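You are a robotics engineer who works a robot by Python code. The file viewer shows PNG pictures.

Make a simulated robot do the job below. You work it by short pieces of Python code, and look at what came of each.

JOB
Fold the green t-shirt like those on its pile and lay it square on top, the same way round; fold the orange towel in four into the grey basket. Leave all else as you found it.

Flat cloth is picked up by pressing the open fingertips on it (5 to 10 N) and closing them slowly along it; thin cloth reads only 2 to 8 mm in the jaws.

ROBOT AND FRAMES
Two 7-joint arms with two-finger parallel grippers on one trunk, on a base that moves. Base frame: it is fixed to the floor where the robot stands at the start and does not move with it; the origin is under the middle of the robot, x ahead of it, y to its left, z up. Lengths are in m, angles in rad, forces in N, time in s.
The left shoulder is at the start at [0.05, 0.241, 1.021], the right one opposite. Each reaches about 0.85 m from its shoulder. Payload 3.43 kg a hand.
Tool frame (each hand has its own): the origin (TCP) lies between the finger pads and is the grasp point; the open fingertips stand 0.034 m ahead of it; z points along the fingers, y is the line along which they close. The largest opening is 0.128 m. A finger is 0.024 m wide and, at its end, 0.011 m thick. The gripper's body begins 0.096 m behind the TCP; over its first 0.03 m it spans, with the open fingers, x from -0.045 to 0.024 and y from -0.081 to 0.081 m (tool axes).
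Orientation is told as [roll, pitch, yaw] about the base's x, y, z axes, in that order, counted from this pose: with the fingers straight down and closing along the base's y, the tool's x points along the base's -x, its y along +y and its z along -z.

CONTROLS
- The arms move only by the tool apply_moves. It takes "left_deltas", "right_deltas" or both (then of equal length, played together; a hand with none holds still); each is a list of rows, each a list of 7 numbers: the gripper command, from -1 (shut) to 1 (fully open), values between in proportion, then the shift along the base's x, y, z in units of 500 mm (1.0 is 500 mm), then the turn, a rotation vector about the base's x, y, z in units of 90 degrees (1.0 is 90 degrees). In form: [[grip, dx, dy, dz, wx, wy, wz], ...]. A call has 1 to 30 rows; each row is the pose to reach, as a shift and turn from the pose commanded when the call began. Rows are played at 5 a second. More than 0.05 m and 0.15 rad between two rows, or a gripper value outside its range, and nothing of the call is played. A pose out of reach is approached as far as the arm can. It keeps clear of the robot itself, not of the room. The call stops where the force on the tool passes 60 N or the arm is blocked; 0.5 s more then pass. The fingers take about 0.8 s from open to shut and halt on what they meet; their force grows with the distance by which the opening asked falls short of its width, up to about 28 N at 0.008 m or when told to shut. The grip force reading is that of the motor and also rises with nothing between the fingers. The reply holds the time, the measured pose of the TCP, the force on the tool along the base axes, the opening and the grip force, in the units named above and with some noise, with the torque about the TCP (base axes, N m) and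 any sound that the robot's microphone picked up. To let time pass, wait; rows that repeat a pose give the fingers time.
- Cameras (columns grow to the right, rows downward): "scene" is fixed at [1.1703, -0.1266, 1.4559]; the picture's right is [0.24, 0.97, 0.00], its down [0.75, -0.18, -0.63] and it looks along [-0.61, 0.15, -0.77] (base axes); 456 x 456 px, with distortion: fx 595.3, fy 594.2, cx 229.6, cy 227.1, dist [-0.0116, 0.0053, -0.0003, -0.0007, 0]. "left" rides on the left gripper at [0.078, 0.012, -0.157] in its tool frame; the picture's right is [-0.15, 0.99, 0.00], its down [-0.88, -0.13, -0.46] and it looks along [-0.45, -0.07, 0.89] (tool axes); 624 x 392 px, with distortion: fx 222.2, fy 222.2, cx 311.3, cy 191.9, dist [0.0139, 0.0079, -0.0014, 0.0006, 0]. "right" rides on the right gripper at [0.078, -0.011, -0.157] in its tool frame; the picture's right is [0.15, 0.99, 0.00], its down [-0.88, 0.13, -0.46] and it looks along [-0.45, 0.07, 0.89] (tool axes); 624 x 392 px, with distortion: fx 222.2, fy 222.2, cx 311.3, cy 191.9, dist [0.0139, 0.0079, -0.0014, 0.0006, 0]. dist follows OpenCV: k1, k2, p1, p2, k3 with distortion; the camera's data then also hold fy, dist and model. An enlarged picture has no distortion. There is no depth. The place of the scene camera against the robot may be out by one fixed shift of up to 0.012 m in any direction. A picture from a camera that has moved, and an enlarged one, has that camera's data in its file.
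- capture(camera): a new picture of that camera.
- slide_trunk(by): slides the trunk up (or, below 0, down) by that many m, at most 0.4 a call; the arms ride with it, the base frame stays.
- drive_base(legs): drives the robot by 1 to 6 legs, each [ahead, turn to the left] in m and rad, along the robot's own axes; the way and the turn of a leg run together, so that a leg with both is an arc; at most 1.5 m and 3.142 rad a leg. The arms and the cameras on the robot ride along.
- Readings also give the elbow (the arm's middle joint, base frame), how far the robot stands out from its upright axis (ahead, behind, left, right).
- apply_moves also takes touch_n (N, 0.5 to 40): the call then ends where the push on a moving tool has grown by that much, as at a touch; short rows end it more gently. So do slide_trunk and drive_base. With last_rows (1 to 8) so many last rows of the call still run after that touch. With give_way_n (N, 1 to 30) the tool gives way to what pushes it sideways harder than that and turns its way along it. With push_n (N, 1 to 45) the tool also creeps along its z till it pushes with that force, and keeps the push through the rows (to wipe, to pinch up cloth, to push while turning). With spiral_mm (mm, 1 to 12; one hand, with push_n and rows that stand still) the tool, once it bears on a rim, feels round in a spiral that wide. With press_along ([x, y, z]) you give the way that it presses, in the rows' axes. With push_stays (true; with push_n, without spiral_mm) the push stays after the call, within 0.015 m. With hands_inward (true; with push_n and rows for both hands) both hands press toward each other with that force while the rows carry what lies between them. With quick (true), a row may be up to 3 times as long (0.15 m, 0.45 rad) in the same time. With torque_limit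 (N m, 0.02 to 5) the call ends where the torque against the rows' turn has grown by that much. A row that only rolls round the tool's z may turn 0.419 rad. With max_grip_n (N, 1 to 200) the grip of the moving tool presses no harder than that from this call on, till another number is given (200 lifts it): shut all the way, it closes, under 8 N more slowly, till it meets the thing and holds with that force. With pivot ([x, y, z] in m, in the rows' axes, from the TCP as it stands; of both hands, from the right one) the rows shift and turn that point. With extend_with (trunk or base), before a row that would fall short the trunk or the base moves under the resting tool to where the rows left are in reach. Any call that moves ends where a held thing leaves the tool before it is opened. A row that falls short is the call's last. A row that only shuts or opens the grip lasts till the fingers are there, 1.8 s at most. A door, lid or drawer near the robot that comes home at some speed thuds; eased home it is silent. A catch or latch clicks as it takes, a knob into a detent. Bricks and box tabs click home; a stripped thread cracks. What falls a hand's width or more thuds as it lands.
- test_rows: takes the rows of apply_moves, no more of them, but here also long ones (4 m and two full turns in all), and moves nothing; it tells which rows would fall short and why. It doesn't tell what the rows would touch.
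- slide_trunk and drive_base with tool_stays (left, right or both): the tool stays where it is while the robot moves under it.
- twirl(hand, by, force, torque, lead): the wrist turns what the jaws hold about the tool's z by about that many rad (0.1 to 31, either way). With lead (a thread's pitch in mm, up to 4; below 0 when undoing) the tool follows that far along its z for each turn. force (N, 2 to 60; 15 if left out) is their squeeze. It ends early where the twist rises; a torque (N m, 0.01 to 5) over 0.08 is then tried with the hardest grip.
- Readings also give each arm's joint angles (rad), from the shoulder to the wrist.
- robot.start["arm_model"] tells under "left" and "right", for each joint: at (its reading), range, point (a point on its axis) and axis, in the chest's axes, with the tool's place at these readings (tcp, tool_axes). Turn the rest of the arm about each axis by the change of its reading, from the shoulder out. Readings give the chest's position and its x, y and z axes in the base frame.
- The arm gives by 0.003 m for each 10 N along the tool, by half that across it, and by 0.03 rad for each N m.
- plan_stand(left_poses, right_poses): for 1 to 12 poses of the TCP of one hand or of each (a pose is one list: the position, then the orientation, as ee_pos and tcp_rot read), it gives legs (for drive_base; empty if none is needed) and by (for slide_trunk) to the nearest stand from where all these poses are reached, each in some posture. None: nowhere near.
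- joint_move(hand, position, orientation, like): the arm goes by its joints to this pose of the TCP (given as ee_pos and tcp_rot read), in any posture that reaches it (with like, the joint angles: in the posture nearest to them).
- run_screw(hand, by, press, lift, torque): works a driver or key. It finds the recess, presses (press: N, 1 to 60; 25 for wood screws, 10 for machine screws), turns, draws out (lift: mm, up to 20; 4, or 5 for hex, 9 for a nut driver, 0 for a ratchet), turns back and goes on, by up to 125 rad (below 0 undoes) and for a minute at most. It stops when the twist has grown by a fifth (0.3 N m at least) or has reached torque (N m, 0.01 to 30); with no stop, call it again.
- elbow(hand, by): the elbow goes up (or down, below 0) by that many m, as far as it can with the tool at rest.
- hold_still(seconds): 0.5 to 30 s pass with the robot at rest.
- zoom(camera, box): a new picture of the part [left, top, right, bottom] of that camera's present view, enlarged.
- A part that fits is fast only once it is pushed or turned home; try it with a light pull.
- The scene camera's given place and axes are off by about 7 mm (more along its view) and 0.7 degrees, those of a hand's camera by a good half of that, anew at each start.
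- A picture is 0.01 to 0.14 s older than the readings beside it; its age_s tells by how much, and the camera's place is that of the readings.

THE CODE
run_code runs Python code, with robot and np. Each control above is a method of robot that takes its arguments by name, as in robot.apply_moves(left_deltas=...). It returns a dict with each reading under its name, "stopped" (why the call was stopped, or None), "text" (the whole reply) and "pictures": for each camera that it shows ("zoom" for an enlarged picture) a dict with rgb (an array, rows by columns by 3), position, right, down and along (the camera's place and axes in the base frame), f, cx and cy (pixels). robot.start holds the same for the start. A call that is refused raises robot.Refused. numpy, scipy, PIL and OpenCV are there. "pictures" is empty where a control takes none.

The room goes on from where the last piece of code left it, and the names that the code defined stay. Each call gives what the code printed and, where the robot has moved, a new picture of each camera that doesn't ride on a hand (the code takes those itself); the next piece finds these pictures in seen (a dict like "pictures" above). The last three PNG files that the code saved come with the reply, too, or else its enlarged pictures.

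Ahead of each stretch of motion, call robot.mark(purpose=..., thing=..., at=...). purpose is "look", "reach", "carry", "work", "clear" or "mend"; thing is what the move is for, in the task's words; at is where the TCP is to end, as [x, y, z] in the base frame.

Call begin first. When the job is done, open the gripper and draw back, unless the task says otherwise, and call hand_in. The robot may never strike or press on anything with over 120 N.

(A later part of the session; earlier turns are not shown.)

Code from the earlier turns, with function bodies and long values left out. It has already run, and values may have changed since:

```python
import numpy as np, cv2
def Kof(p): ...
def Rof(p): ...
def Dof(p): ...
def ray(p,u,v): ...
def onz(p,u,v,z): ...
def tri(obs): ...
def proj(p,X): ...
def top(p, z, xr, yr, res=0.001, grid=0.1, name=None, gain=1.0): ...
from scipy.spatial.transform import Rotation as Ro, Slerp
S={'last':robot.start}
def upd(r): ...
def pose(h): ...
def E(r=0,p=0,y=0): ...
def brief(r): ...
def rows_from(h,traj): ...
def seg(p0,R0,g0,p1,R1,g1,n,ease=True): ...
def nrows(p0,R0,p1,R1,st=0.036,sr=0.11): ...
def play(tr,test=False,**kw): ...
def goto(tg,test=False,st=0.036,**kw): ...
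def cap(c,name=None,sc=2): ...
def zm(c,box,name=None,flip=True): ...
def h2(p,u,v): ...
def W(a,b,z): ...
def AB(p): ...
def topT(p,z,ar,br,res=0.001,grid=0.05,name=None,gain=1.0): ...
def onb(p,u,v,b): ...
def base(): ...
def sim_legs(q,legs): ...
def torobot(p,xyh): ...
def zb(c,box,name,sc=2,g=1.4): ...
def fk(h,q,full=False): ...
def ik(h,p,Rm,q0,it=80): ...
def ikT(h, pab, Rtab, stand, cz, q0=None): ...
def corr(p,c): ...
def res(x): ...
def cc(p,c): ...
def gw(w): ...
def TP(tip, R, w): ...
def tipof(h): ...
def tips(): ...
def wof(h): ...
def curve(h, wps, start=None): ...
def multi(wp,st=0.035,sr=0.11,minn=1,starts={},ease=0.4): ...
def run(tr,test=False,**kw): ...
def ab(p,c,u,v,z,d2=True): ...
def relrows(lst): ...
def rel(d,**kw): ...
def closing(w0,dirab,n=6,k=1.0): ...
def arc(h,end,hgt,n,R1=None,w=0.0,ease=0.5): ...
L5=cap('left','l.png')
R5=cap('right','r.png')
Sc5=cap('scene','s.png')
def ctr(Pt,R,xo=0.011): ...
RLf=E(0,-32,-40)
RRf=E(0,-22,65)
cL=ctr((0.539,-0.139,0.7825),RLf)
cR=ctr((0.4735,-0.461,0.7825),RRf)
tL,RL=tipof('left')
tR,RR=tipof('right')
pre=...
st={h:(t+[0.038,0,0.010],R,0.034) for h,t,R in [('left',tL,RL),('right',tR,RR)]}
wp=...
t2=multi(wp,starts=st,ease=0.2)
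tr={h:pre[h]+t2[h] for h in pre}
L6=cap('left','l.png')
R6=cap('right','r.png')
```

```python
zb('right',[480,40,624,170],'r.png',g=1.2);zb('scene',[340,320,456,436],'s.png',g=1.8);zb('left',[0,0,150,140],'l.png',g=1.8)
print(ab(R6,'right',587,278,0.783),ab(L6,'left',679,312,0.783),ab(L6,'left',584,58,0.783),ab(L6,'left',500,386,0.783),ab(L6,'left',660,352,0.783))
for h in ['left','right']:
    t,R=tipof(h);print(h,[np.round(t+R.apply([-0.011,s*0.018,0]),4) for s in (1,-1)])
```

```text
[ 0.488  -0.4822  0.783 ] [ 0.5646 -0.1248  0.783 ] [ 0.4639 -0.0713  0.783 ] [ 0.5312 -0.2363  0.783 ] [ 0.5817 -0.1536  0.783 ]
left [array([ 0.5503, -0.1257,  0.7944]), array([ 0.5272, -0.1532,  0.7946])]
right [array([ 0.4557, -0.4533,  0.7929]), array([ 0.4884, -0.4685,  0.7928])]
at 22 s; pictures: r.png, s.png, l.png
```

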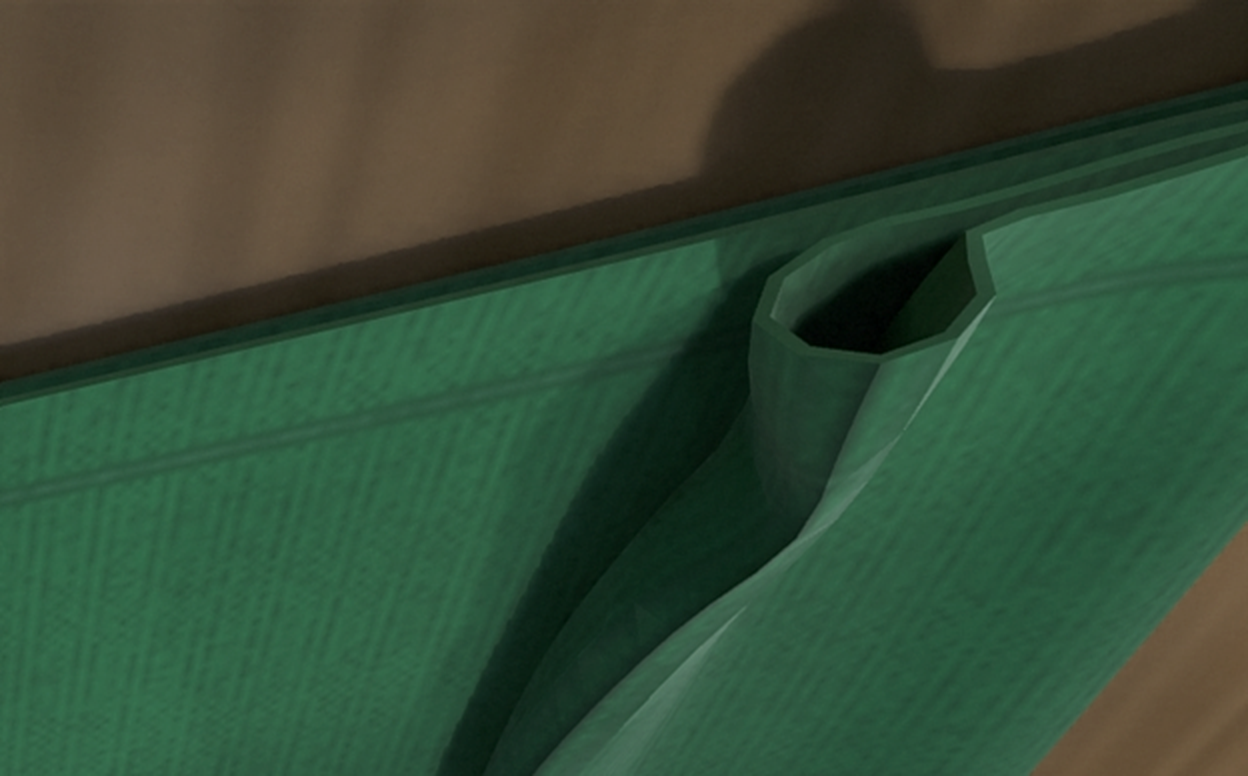

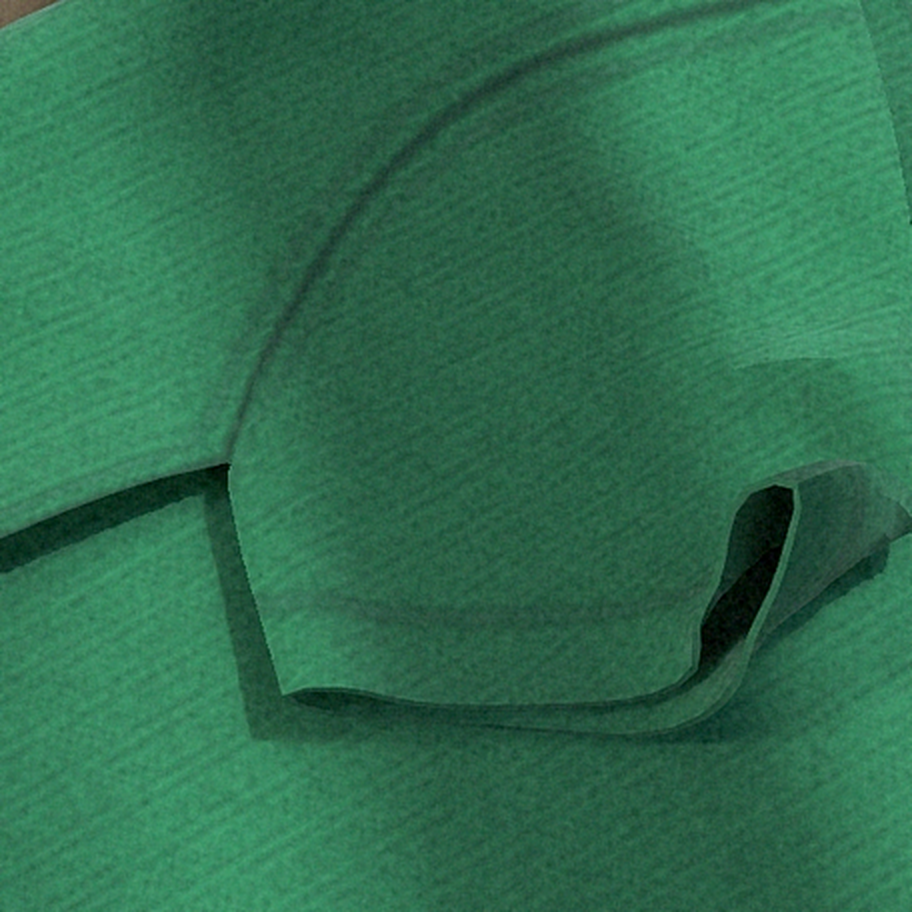

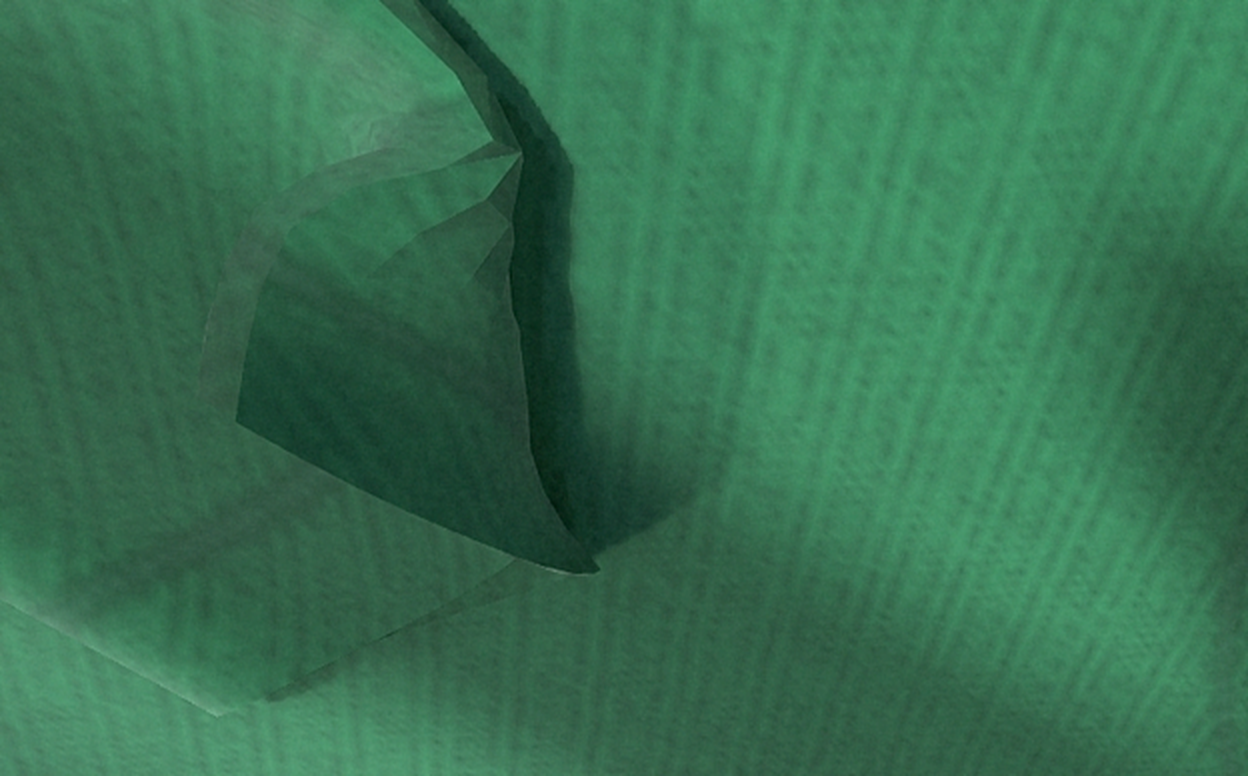

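```python
robot.mark(purpose='work',thing='green t-shirt: pinch the far sleeve and hem corner',at=list(W(0.532,-0.133,0.817)))
r=rel({'left':[(0.034,0,0,-0.005),(0.034,0,0,-0.008)]+[(0.034,0,0,-0.010)]*4,'right':[(0.028,-0.0015,-0.001,-0.004),(0.028,-0.0025,-0.0015,-0.006)]+[(0.028,-0.0025,-0.0015,-0.007)]*4},push_n=8,press_along=[0,0,-1])
print(r['left_mean force'],r['right_mean force'])
```

```text
t 24.0 stopped None
  left [1.0787 0.2597 0.8167] [ -0.3 -32.3 -25.4] F [-1.4, 1.1, 8.5] w 0.0337 ff 0.1
  right [ 1.1011 -0.0772  0.8179] [  0.  -22.4  79.6] F [1.1, 1.8, 8.7] w 0.0274 ff 0.0
   ["left joints allow a turn about the tool's z of: [2.618, -3.316]", "right joints allow a turn about the tool's z of: [3.84, -2.094]", 'robot x, y, heading: [0.4053, -0.0579, 0.279]']
  tip left [ 0.5462 -0.1446  0.788 ] [ -0.3 -32.3 -39.9]
  tip right [ 0.4752 -0.4529  0.7865] [ -0.  -22.4  65.1]
[-1.46, 1.18, 8.83] [1.02, 1.69, 9.23]
at 24 s; pictures: scene
```

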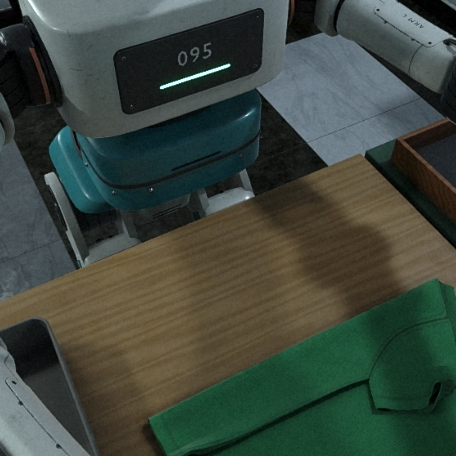

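```python
def closing(w0,dirab,n=4,k=1.0,wl=0.013,wend=0.004):
    d=np.array(dirab,float);d/=np.linalg.norm(d);o=[]
    for w in list(np.linspace(w0,wl,n+1)[1:])+[0,0,0]:
        s=k*(w0-max(w,wend))/2; o.append((w,d[0]*s,d[1]*s,0))
    return o
def hd(deg): return (np.cos(np.radians(deg)),np.sin(np.radians(deg)))
r=rel({'left':closing(0.034,hd(230)),'right':closing(0.028,hd(155))},push_n=7,press_along=[0,0,-1])
zb('left',[260,110,380,230],'l.png',g=2);zb('right',[260,110,380,230],'r.png');
```

```text
t 25.7 stopped None
  left [1.0729 0.2463 0.8168] [  0.  -32.6 -25. ] F [1.2, 2.2, 7.2] w 0.0029 ff 27.9
  right [ 1.0897 -0.0748  0.818 ] [ -0.3 -22.5  79.6] F [0.5, 1.3, 8.0] w 0.0018 ff 28.3
   ["left joints allow a turn about the tool's z of: [2.618, -3.316]", "right joints allow a turn about the tool's z of: [3.84, -2.094]", 'robot x, y, heading: [0.4053, -0.058, 0.279]']
  tip left [ 0.5376 -0.156   0.7882] [  0.  -32.6 -39.5]
  tip right [ 0.4649 -0.4477  0.7866] [ -0.3 -22.5  65.1]
at 26 s; pictures: scene, l.png, r.png
```

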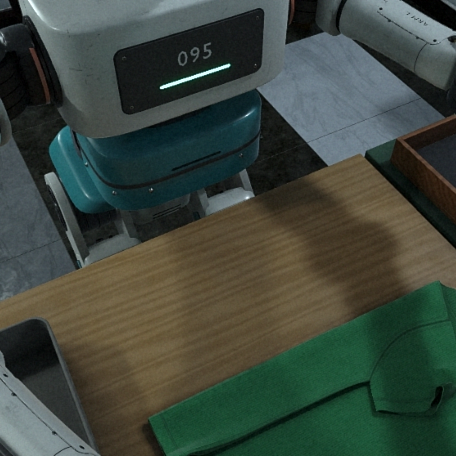

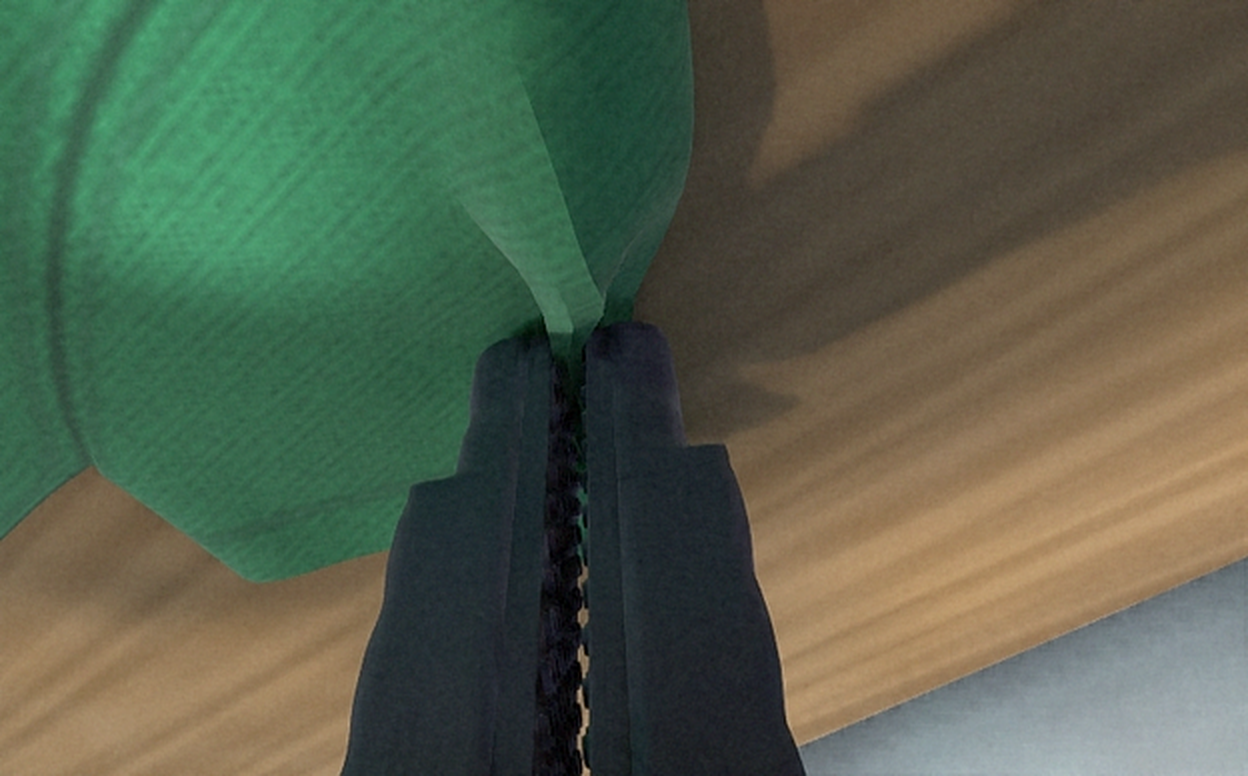

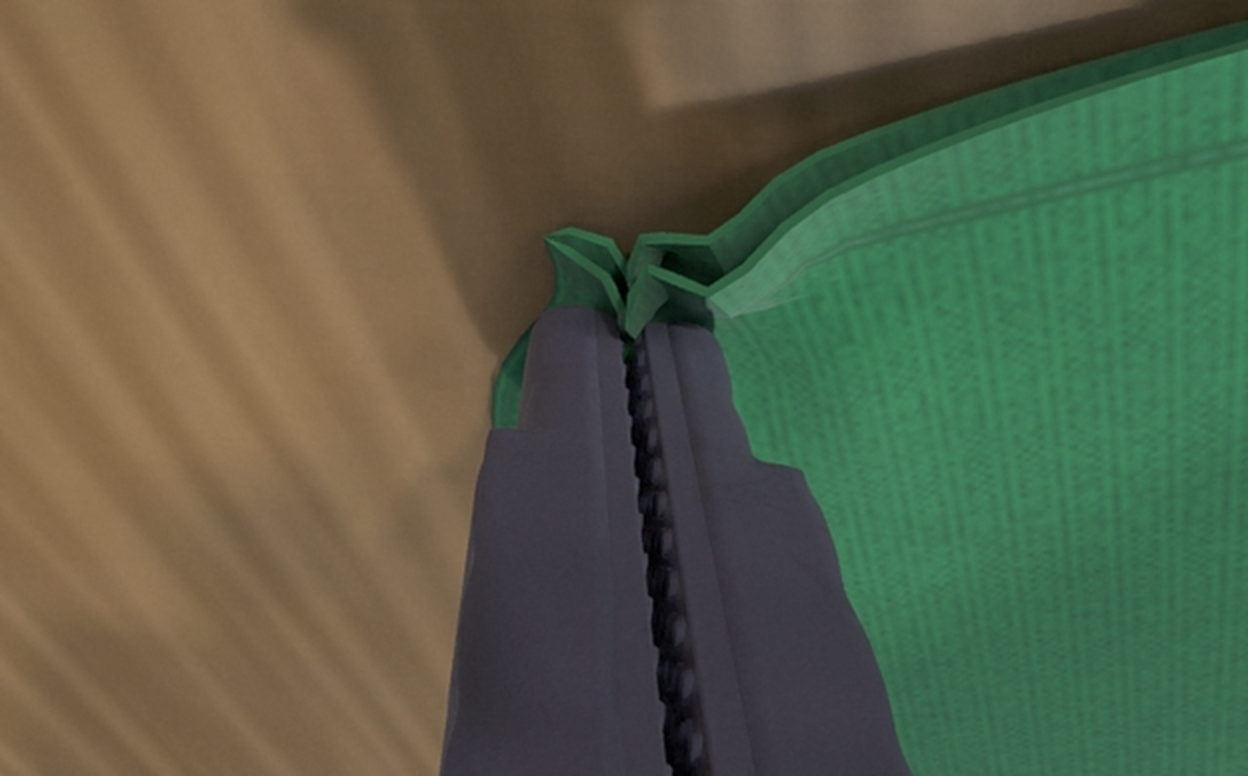

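```python
def gp(h,xo=0.011):
    t,R=tipof(h);return t-R.apply([xo,0,0]),R
def arc2(h,end,hgt,n,R1,xo=0.009,w=0.0,ease=0.4,start=None):
    t0,R0=gp(h,xo) if start is None else start;end=np.array(end,float)
    sl=Slerp([0,1],Ro.concatenate([R0,R1]));o=[]
    for i in range(1,n+1):
        s=i/n;s=(1-ease)*s+ease*(3*s*s-2*s**3);th=np.pi*s;u=(1-np.cos(th))/2
        p=t0+(end-t0)*u;p[2]+=hgt*np.sin(th);R=sl(min(1,s));o.append(TP(ctr(p,R,xo),R,w))
    return o
RLe=E(0,-35,0)*E(0,0,-135);RRe=E(0,-35,0)*E(0,0,112)
tr={'left':arc2('left',(0.308,-0.155,0.800),0.092,18,RLe),'right':arc2('right',(0.378,-0.459,0.797),0.028,18,RRe)}
print(max((a[1]*b[1].inv()).magnitude() for a,b in zip(tr['left'][:-1],tr['left'][1:])))
run(tr,True)
robot.mark(purpose='work',thing='green t-shirt: fold the far side in',at=list(tr['left'][-1][0]))
r=run(tr)
L7=cap('left','l.png');R7=cap('right','r.png');Sc7=cap('scene','s.png')
```

```text
0.12012439113661492
every row is in reach
t 29.7 stopped None
  left [0.8443 0.1682 0.8209] [  26.2   24.6 -114.8] F [2.8, -1.8, 6.2] w 0.0029 ff 27.5
  right [ 0.9862 -0.0925  0.8189] [-32.8  12.7 122.5] F [-0.5, 3.6, 3.3] w 0.0018 ff 27.9
   ["left joints allow a turn about the tool's z of: [2.618, -4.363]", "right joints allow a turn about the tool's z of: [5.061, -2.618]", 'robot x, y, heading: [0.4053, -0.058, 0.279]']
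  tip left [ 0.3022 -0.1624  0.7932] [  26.2   24.6 -129.3]
  tip right [ 0.3741 -0.4509  0.791 ] [-32.8  12.7 108. ]
at 30 s; pictures: scene, l.png, r.png, s.png
```

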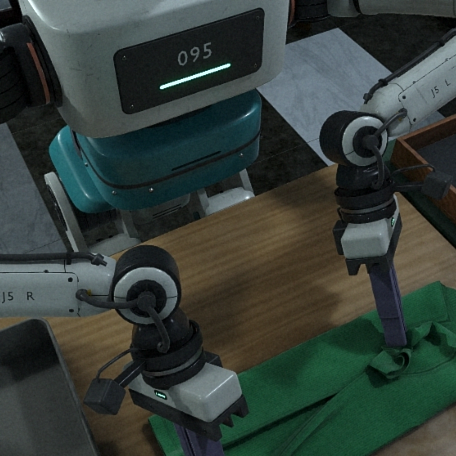

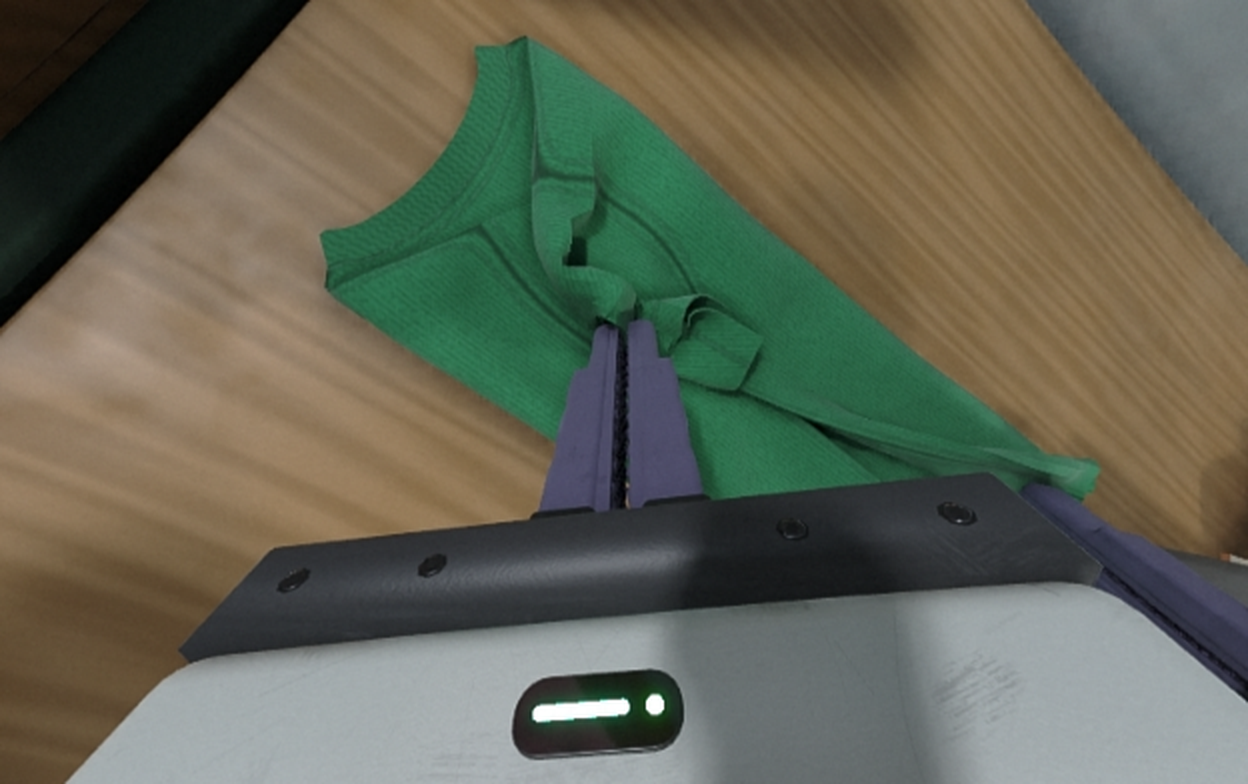

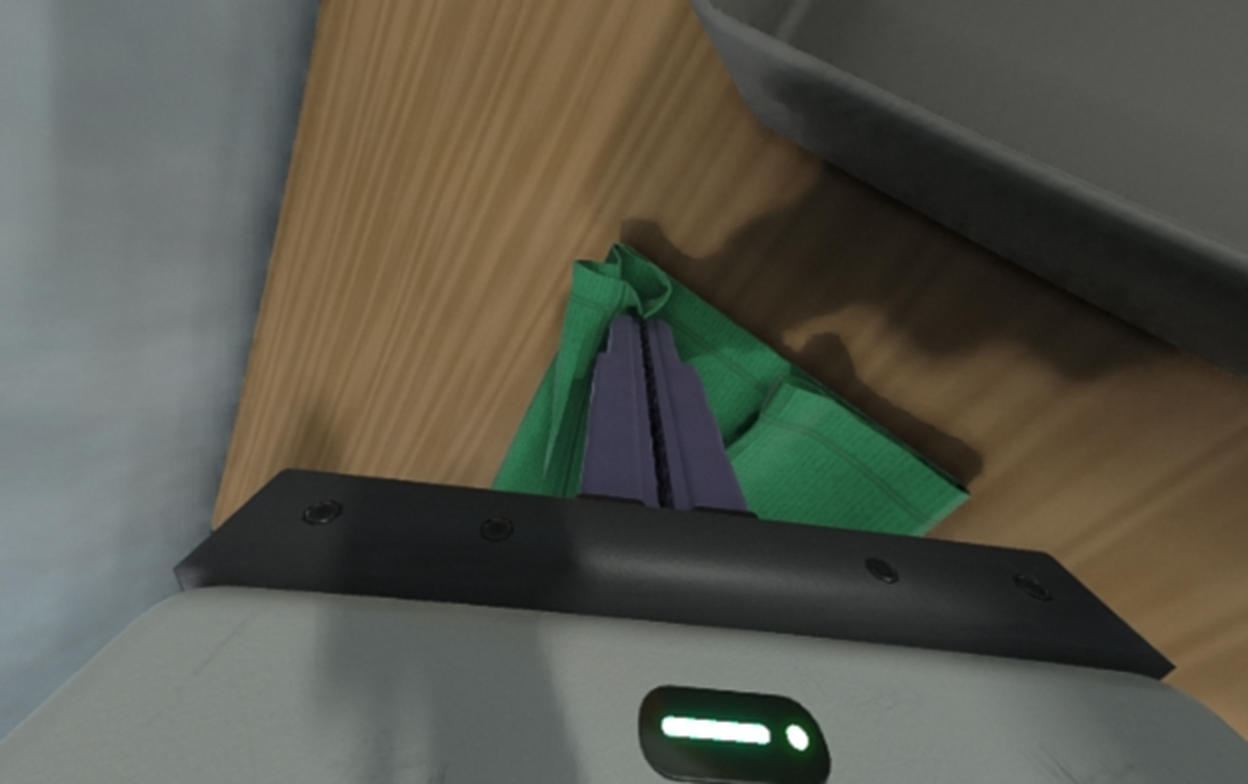

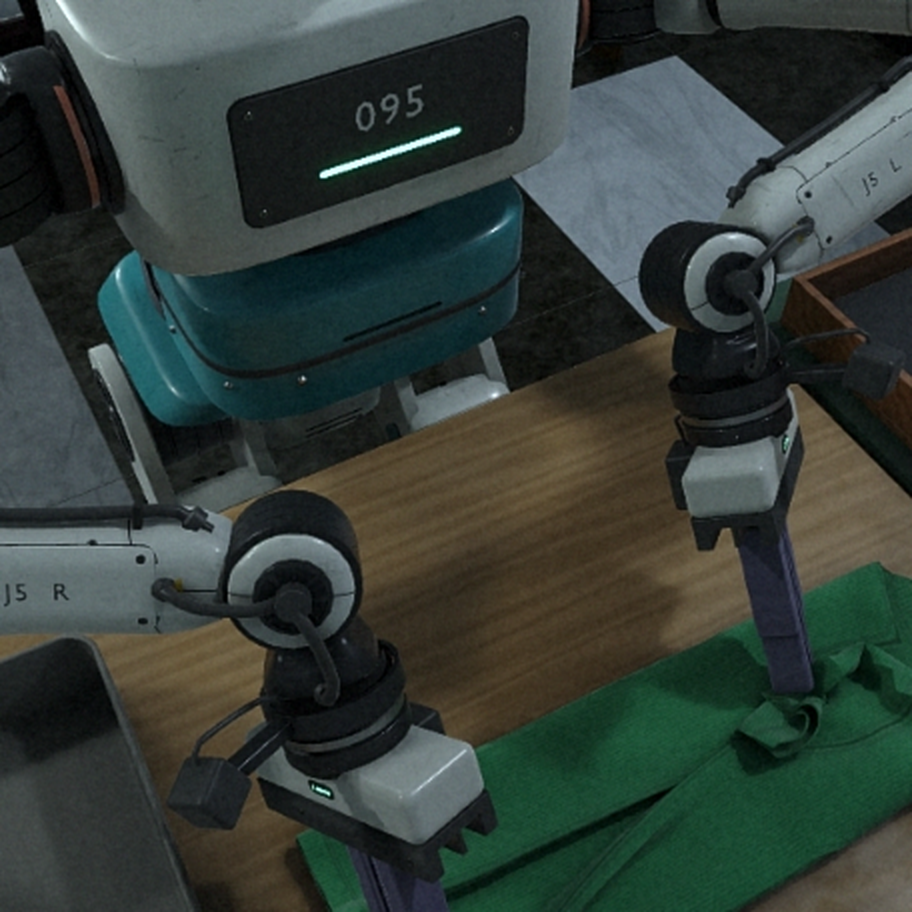

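```python
ZL7=zb('left',[150,10,470,250],'l.png',g=1.3)
topT(cc(ZL7,'left'),0.786,(0.2,0.5),(-0.5,0.0),0.0004,name='a.png',gain=1.5)
ZR7=zb('right',[230,100,500,280],'tmp.png',g=1.3)
topT(cc(ZR7,'right'),0.786,(0.2,0.5),(-0.55,-0.25),0.0004,name='b.png',gain=1.5);
```

```text
at 30 s; pictures: a.png, tmp.png, b.png
```

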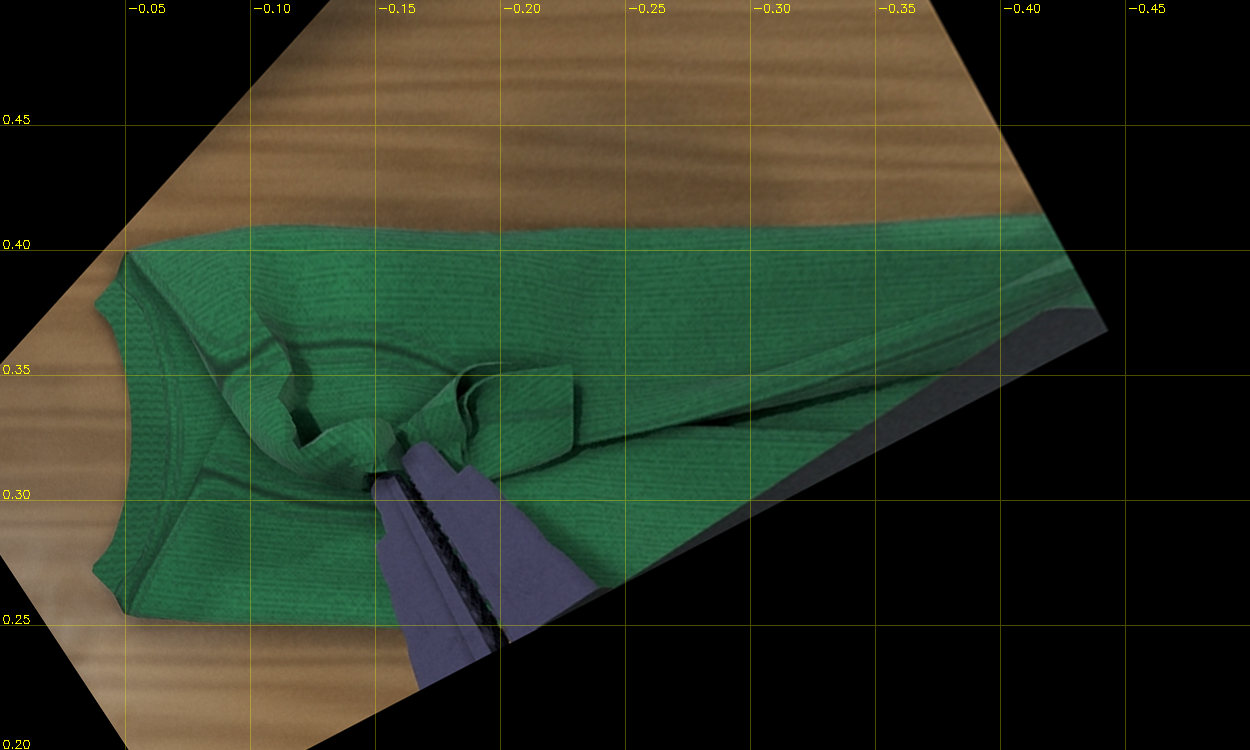

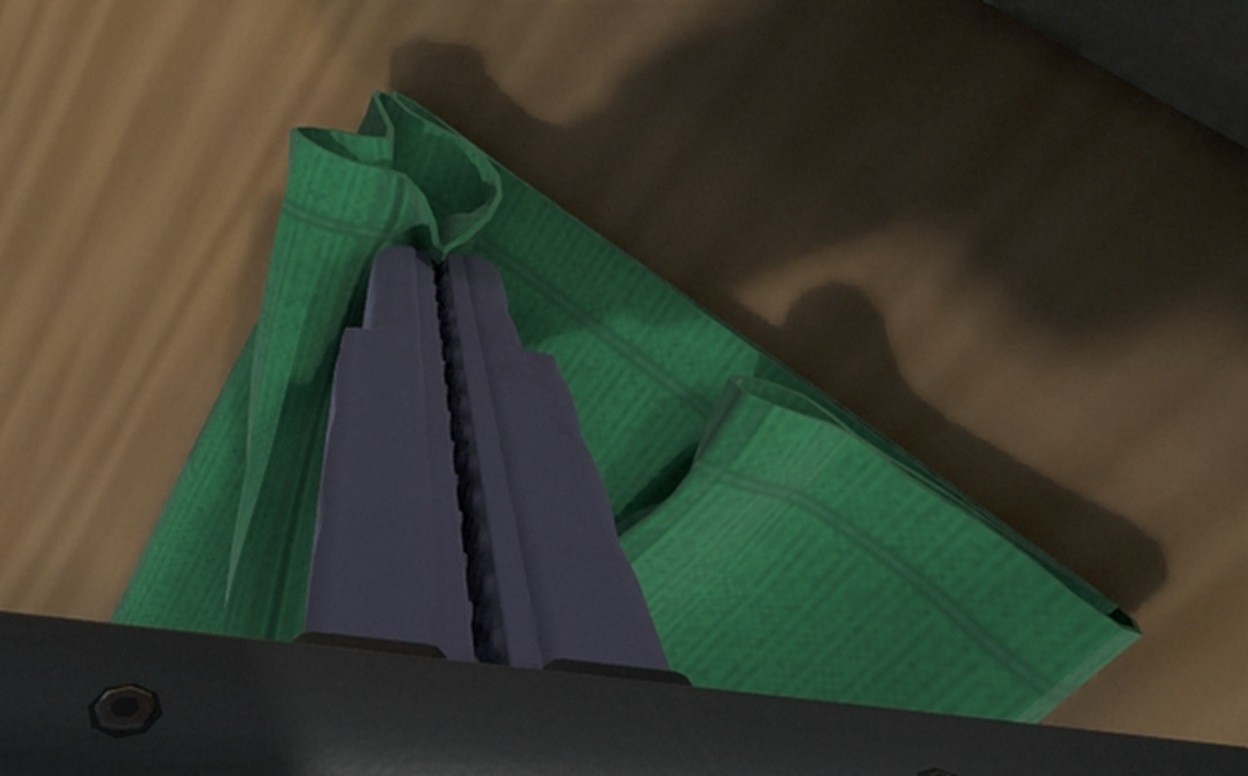

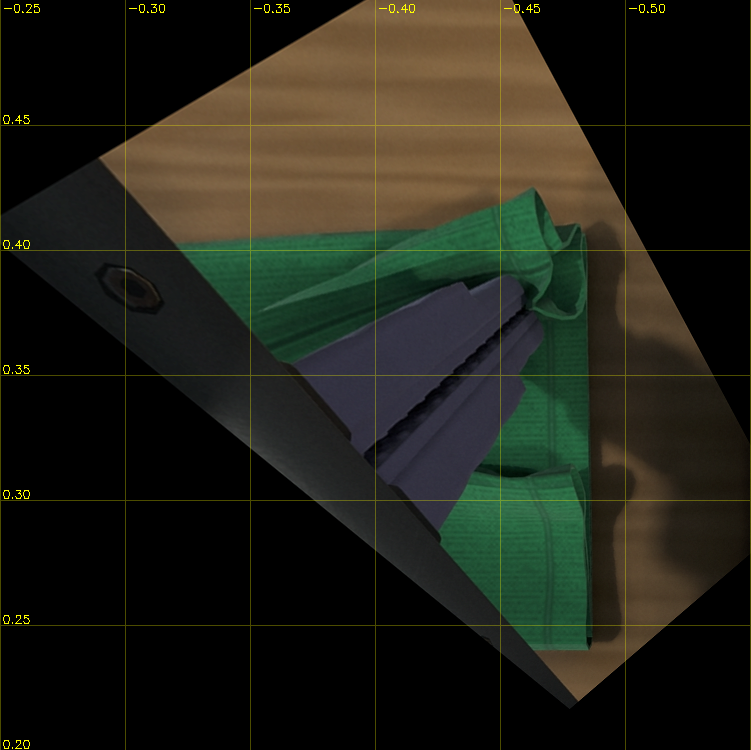

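```python
RL2=E(0,-35,0)*E(0,0,-110)
def wpx(Pt,R,w,xo=0.009): return (ctr(Pt,R,xo),R,w)
wp={'left':[wpx((0.335,-0.155,0.845),E(0,-35,0)*E(0,0,-125),0),wpx((0.385,-0.153,0.880),E(0,-33,0)*E(0,0,-112),0),wpx((0.352,-0.153,0.848),RL2,0),wpx((0.330,-0.153,0.803),RL2,0)],
    'right':[wpx((0.383,-0.459,0.806),RRe,0),wpx((0.393,-0.459,0.814),RRe,0),wpx((0.387,-0.459,0.808),RRe,0),wpx((0.383,-0.459,0.799),RRe,0)]}
tr=multi(wp,st=0.022);print(len(tr['left']))
robot.mark(purpose='work',thing='green t-shirt: set the far fold to the width of the pile',at=list(tr['left'][-1][0]))
r=run(tr)
ZL8=zb('left',[130,0,490,260],'l.png',g=1.3)
topT(cc(ZL8,'left'),0.786,(0.2,0.5),(-0.5,0.0),0.0004,name='a.png',gain=1.5);Sc8=cap('scene','s.png')
```

```text
10
t 32.4 stopped None
  left [0.869  0.1767 0.8265] [ 33.   11.5 -92. ] F [0.4, -0.6, 0.8] w 0.0029 ff 27.7
  right [ 0.9927 -0.0908  0.8235] [-32.6  12.6 122.5] F [-0.6, 2.7, 0.7] w 0.0018 ff 27.6
   ["left joints allow a turn about the tool's z of: [2.967, -4.189]", "right joints allow a turn about the tool's z of: [5.061, -2.443]", 'robot x, y, heading: [0.4053, -0.058, 0.279]']
  tip left [ 0.328  -0.1605  0.7986] [  33.    11.5 -106.5]
  tip right [ 0.3807 -0.4509  0.7955] [-32.6  12.6 108. ]
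at 34 s; pictures: scene, l.png, a.png, s.png
```

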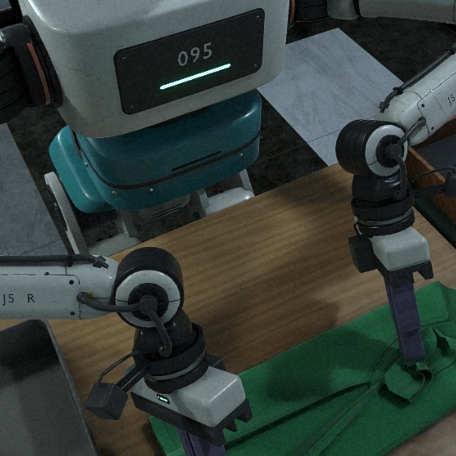

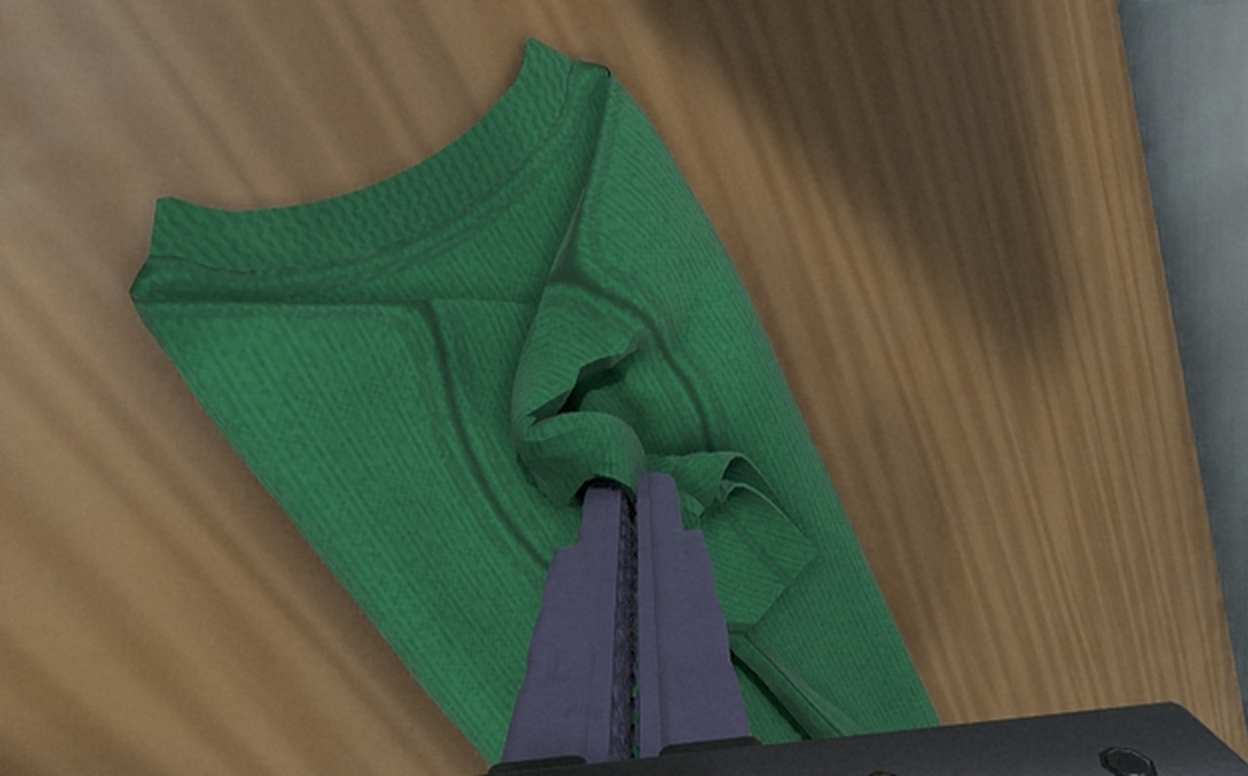

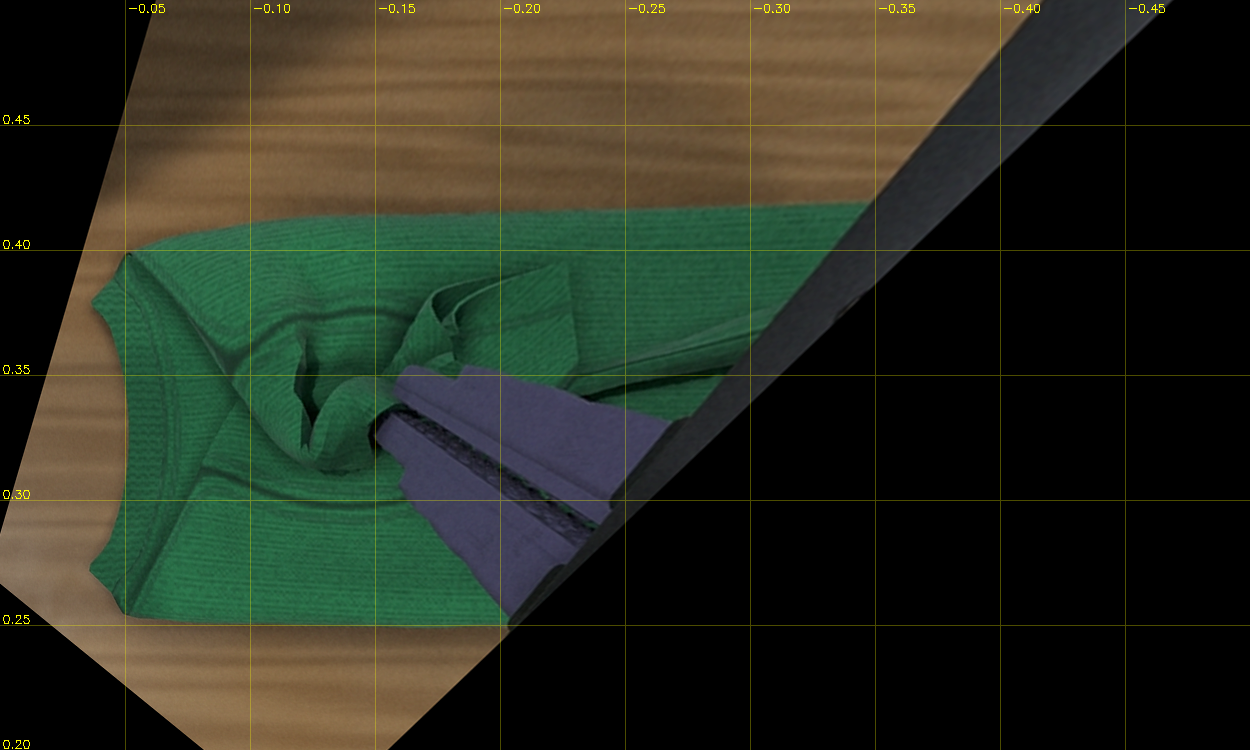

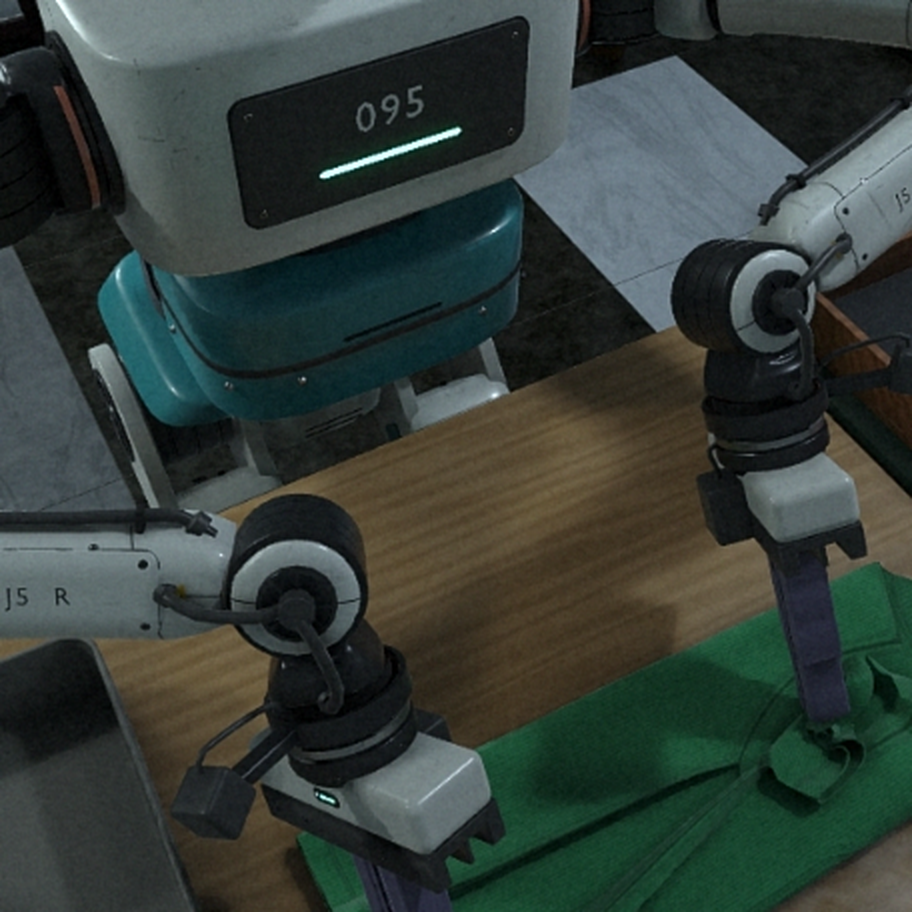

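```python
tL,RL=tipof('left');tR,RR=tipof('right')
def tl(t,y): return E(0,-t,0)*E(0,0,y)
pre={'left':[TP(tL+d,tl(t,-110+k),w) for d,t,k,w in [((0,0,0.002),30,2,0.016),((-0.006,0,0.003),24,4,0.026),((-0.012,0,0.002),18,6,0.032),((-0.022,0.002,0.001),12,8,0.032),((-0.036,0.005,0.0),8,10,0.032),((-0.052,0.008,0.002),5,12,0.032),((-0.066,0.010,0.012),5,15,0.032),((-0.072,0.005,0.04),5,20,0.032),((-0.072,-0.005,0.075),5,26,0.032)]],
 'right':[TP(tR+d,tl(t,112-k),w) for d,t,k,w in [((0,0,0.002),30,3,0.016),((-0.004,-0.002,0.002),24,7,0.024),((-0.008,-0.005,0.001),18,11,0.028),((-0.016,-0.007,0.0),12,15,0.028),((-0.028,-0.009,-0.001),8,19,0.028),((-0.040,-0.010,0.002),5,22,0.028),((-0.046,-0.010,0.015),5,25,0.028),((-0.040,-0.010,0.04),5,31,0.028),((-0.03,-0.010,0.07),5,38,0.028)]]}
run(pre,True)
robot.mark(purpose='clear',thing='green t-shirt: let go of the far side',at=list(pre['left'][-1][0]))
r=run(pre)
L9=cap('left','l.png');R9=cap('right','r.png');zb('scene',[130,250,456,456],'s.png',g=1.7);
```

```text
every row is in reach
t 38.7 stopped None
  left [0.8158 0.158  0.9068] [  4.9  -0.4 -69.1] F [0.2, 1.1, 0.5] w 0.0316 ff 0.1
  right [ 0.9821 -0.1051  0.8997] [-4.8 -1.9 88.6] F [0.0, 1.9, 0.7] w 0.0279 ff 0.0
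   ["left joints allow a turn about the tool's z of: [2.618, -3.665]", "right joints allow a turn about the tool's z of: [3.491, -2.443]", 'robot x, y, heading: [0.4053, -0.058, 0.279]']
  tip left [ 0.2553 -0.1654  0.8729] [  4.9  -0.4 -83.6]
  tip right [ 0.3506 -0.4615  0.8658] [-4.8 -1.9 74.1]
at 39 s; pictures: scene, l.png, r.png, s.png
```

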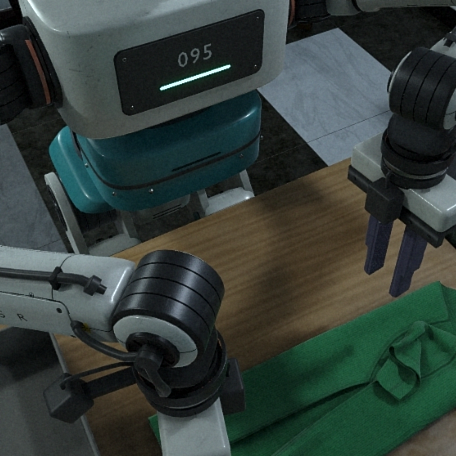

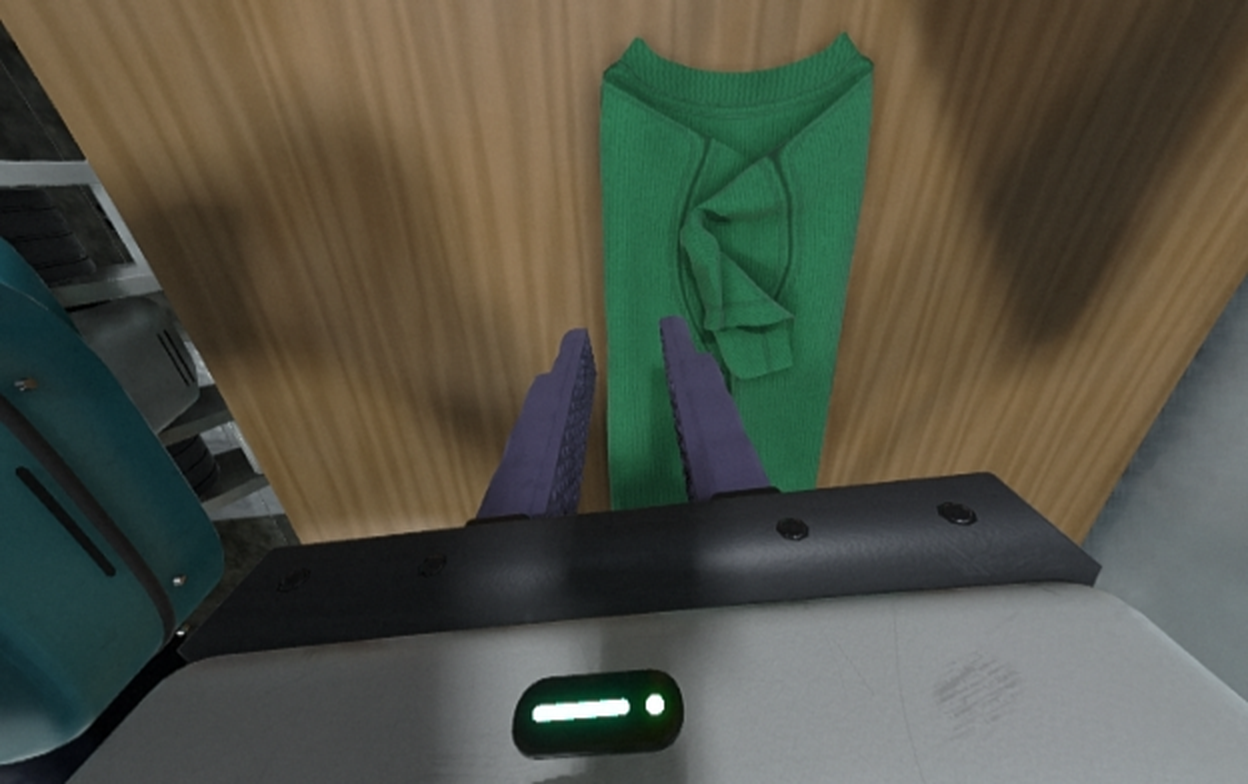

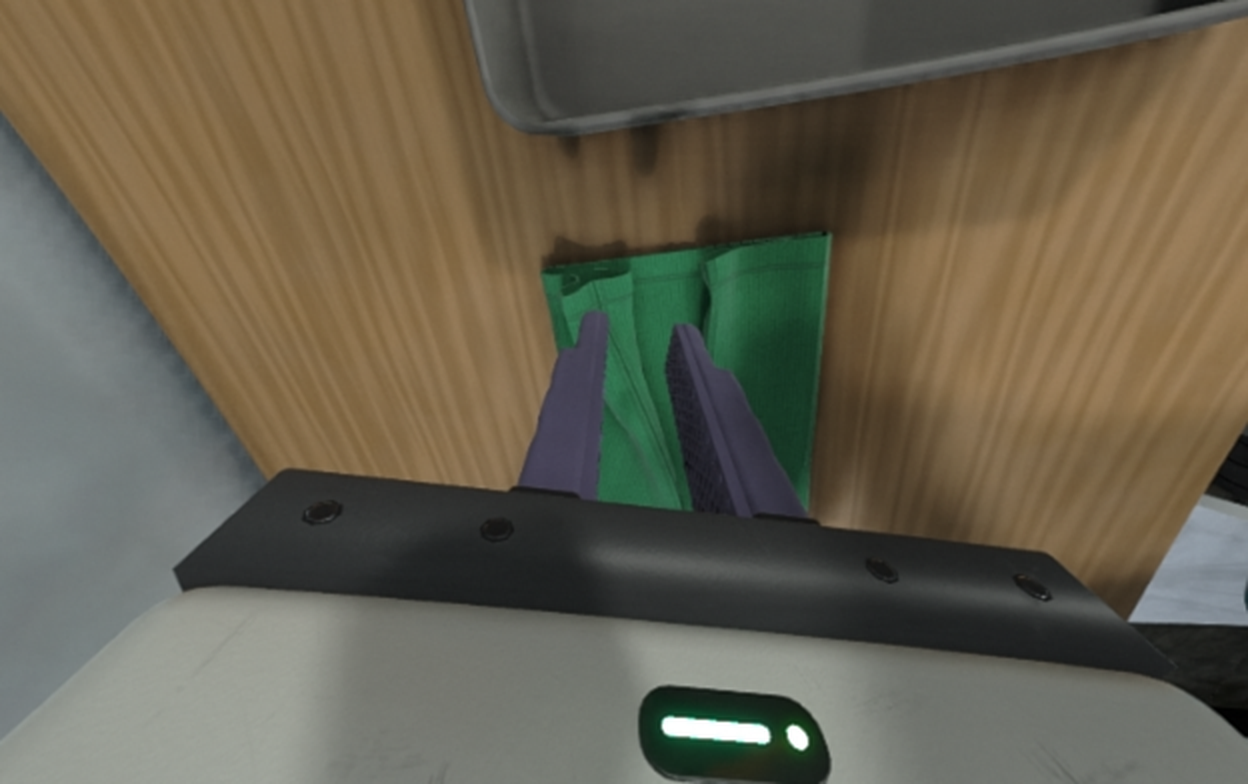

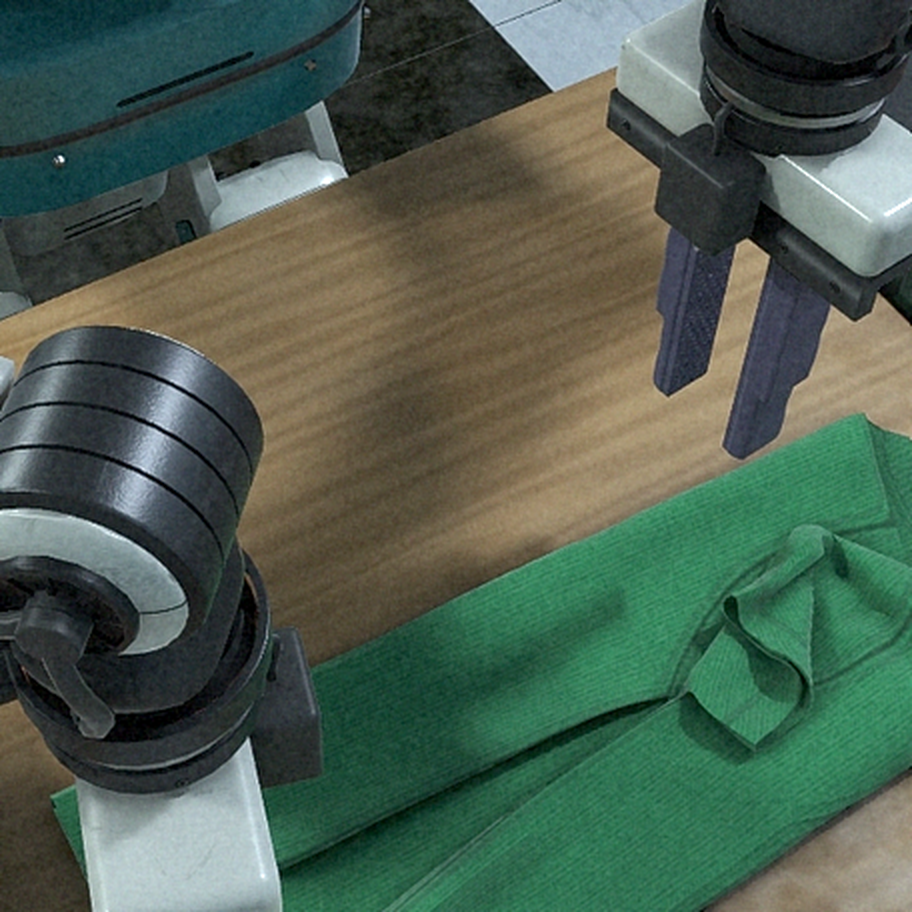

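```python
ZL9=zb('left',[310,65,430,205],'l.png',g=1.4);ZS9=zb('scene',[356,300,456,420],'s.png',g=1.8);ZR9=zb('right',[260,105,425,190],'r.png',g=1.3)
```

```text
at 39 s; pictures: l.png, s.png, r.png
```

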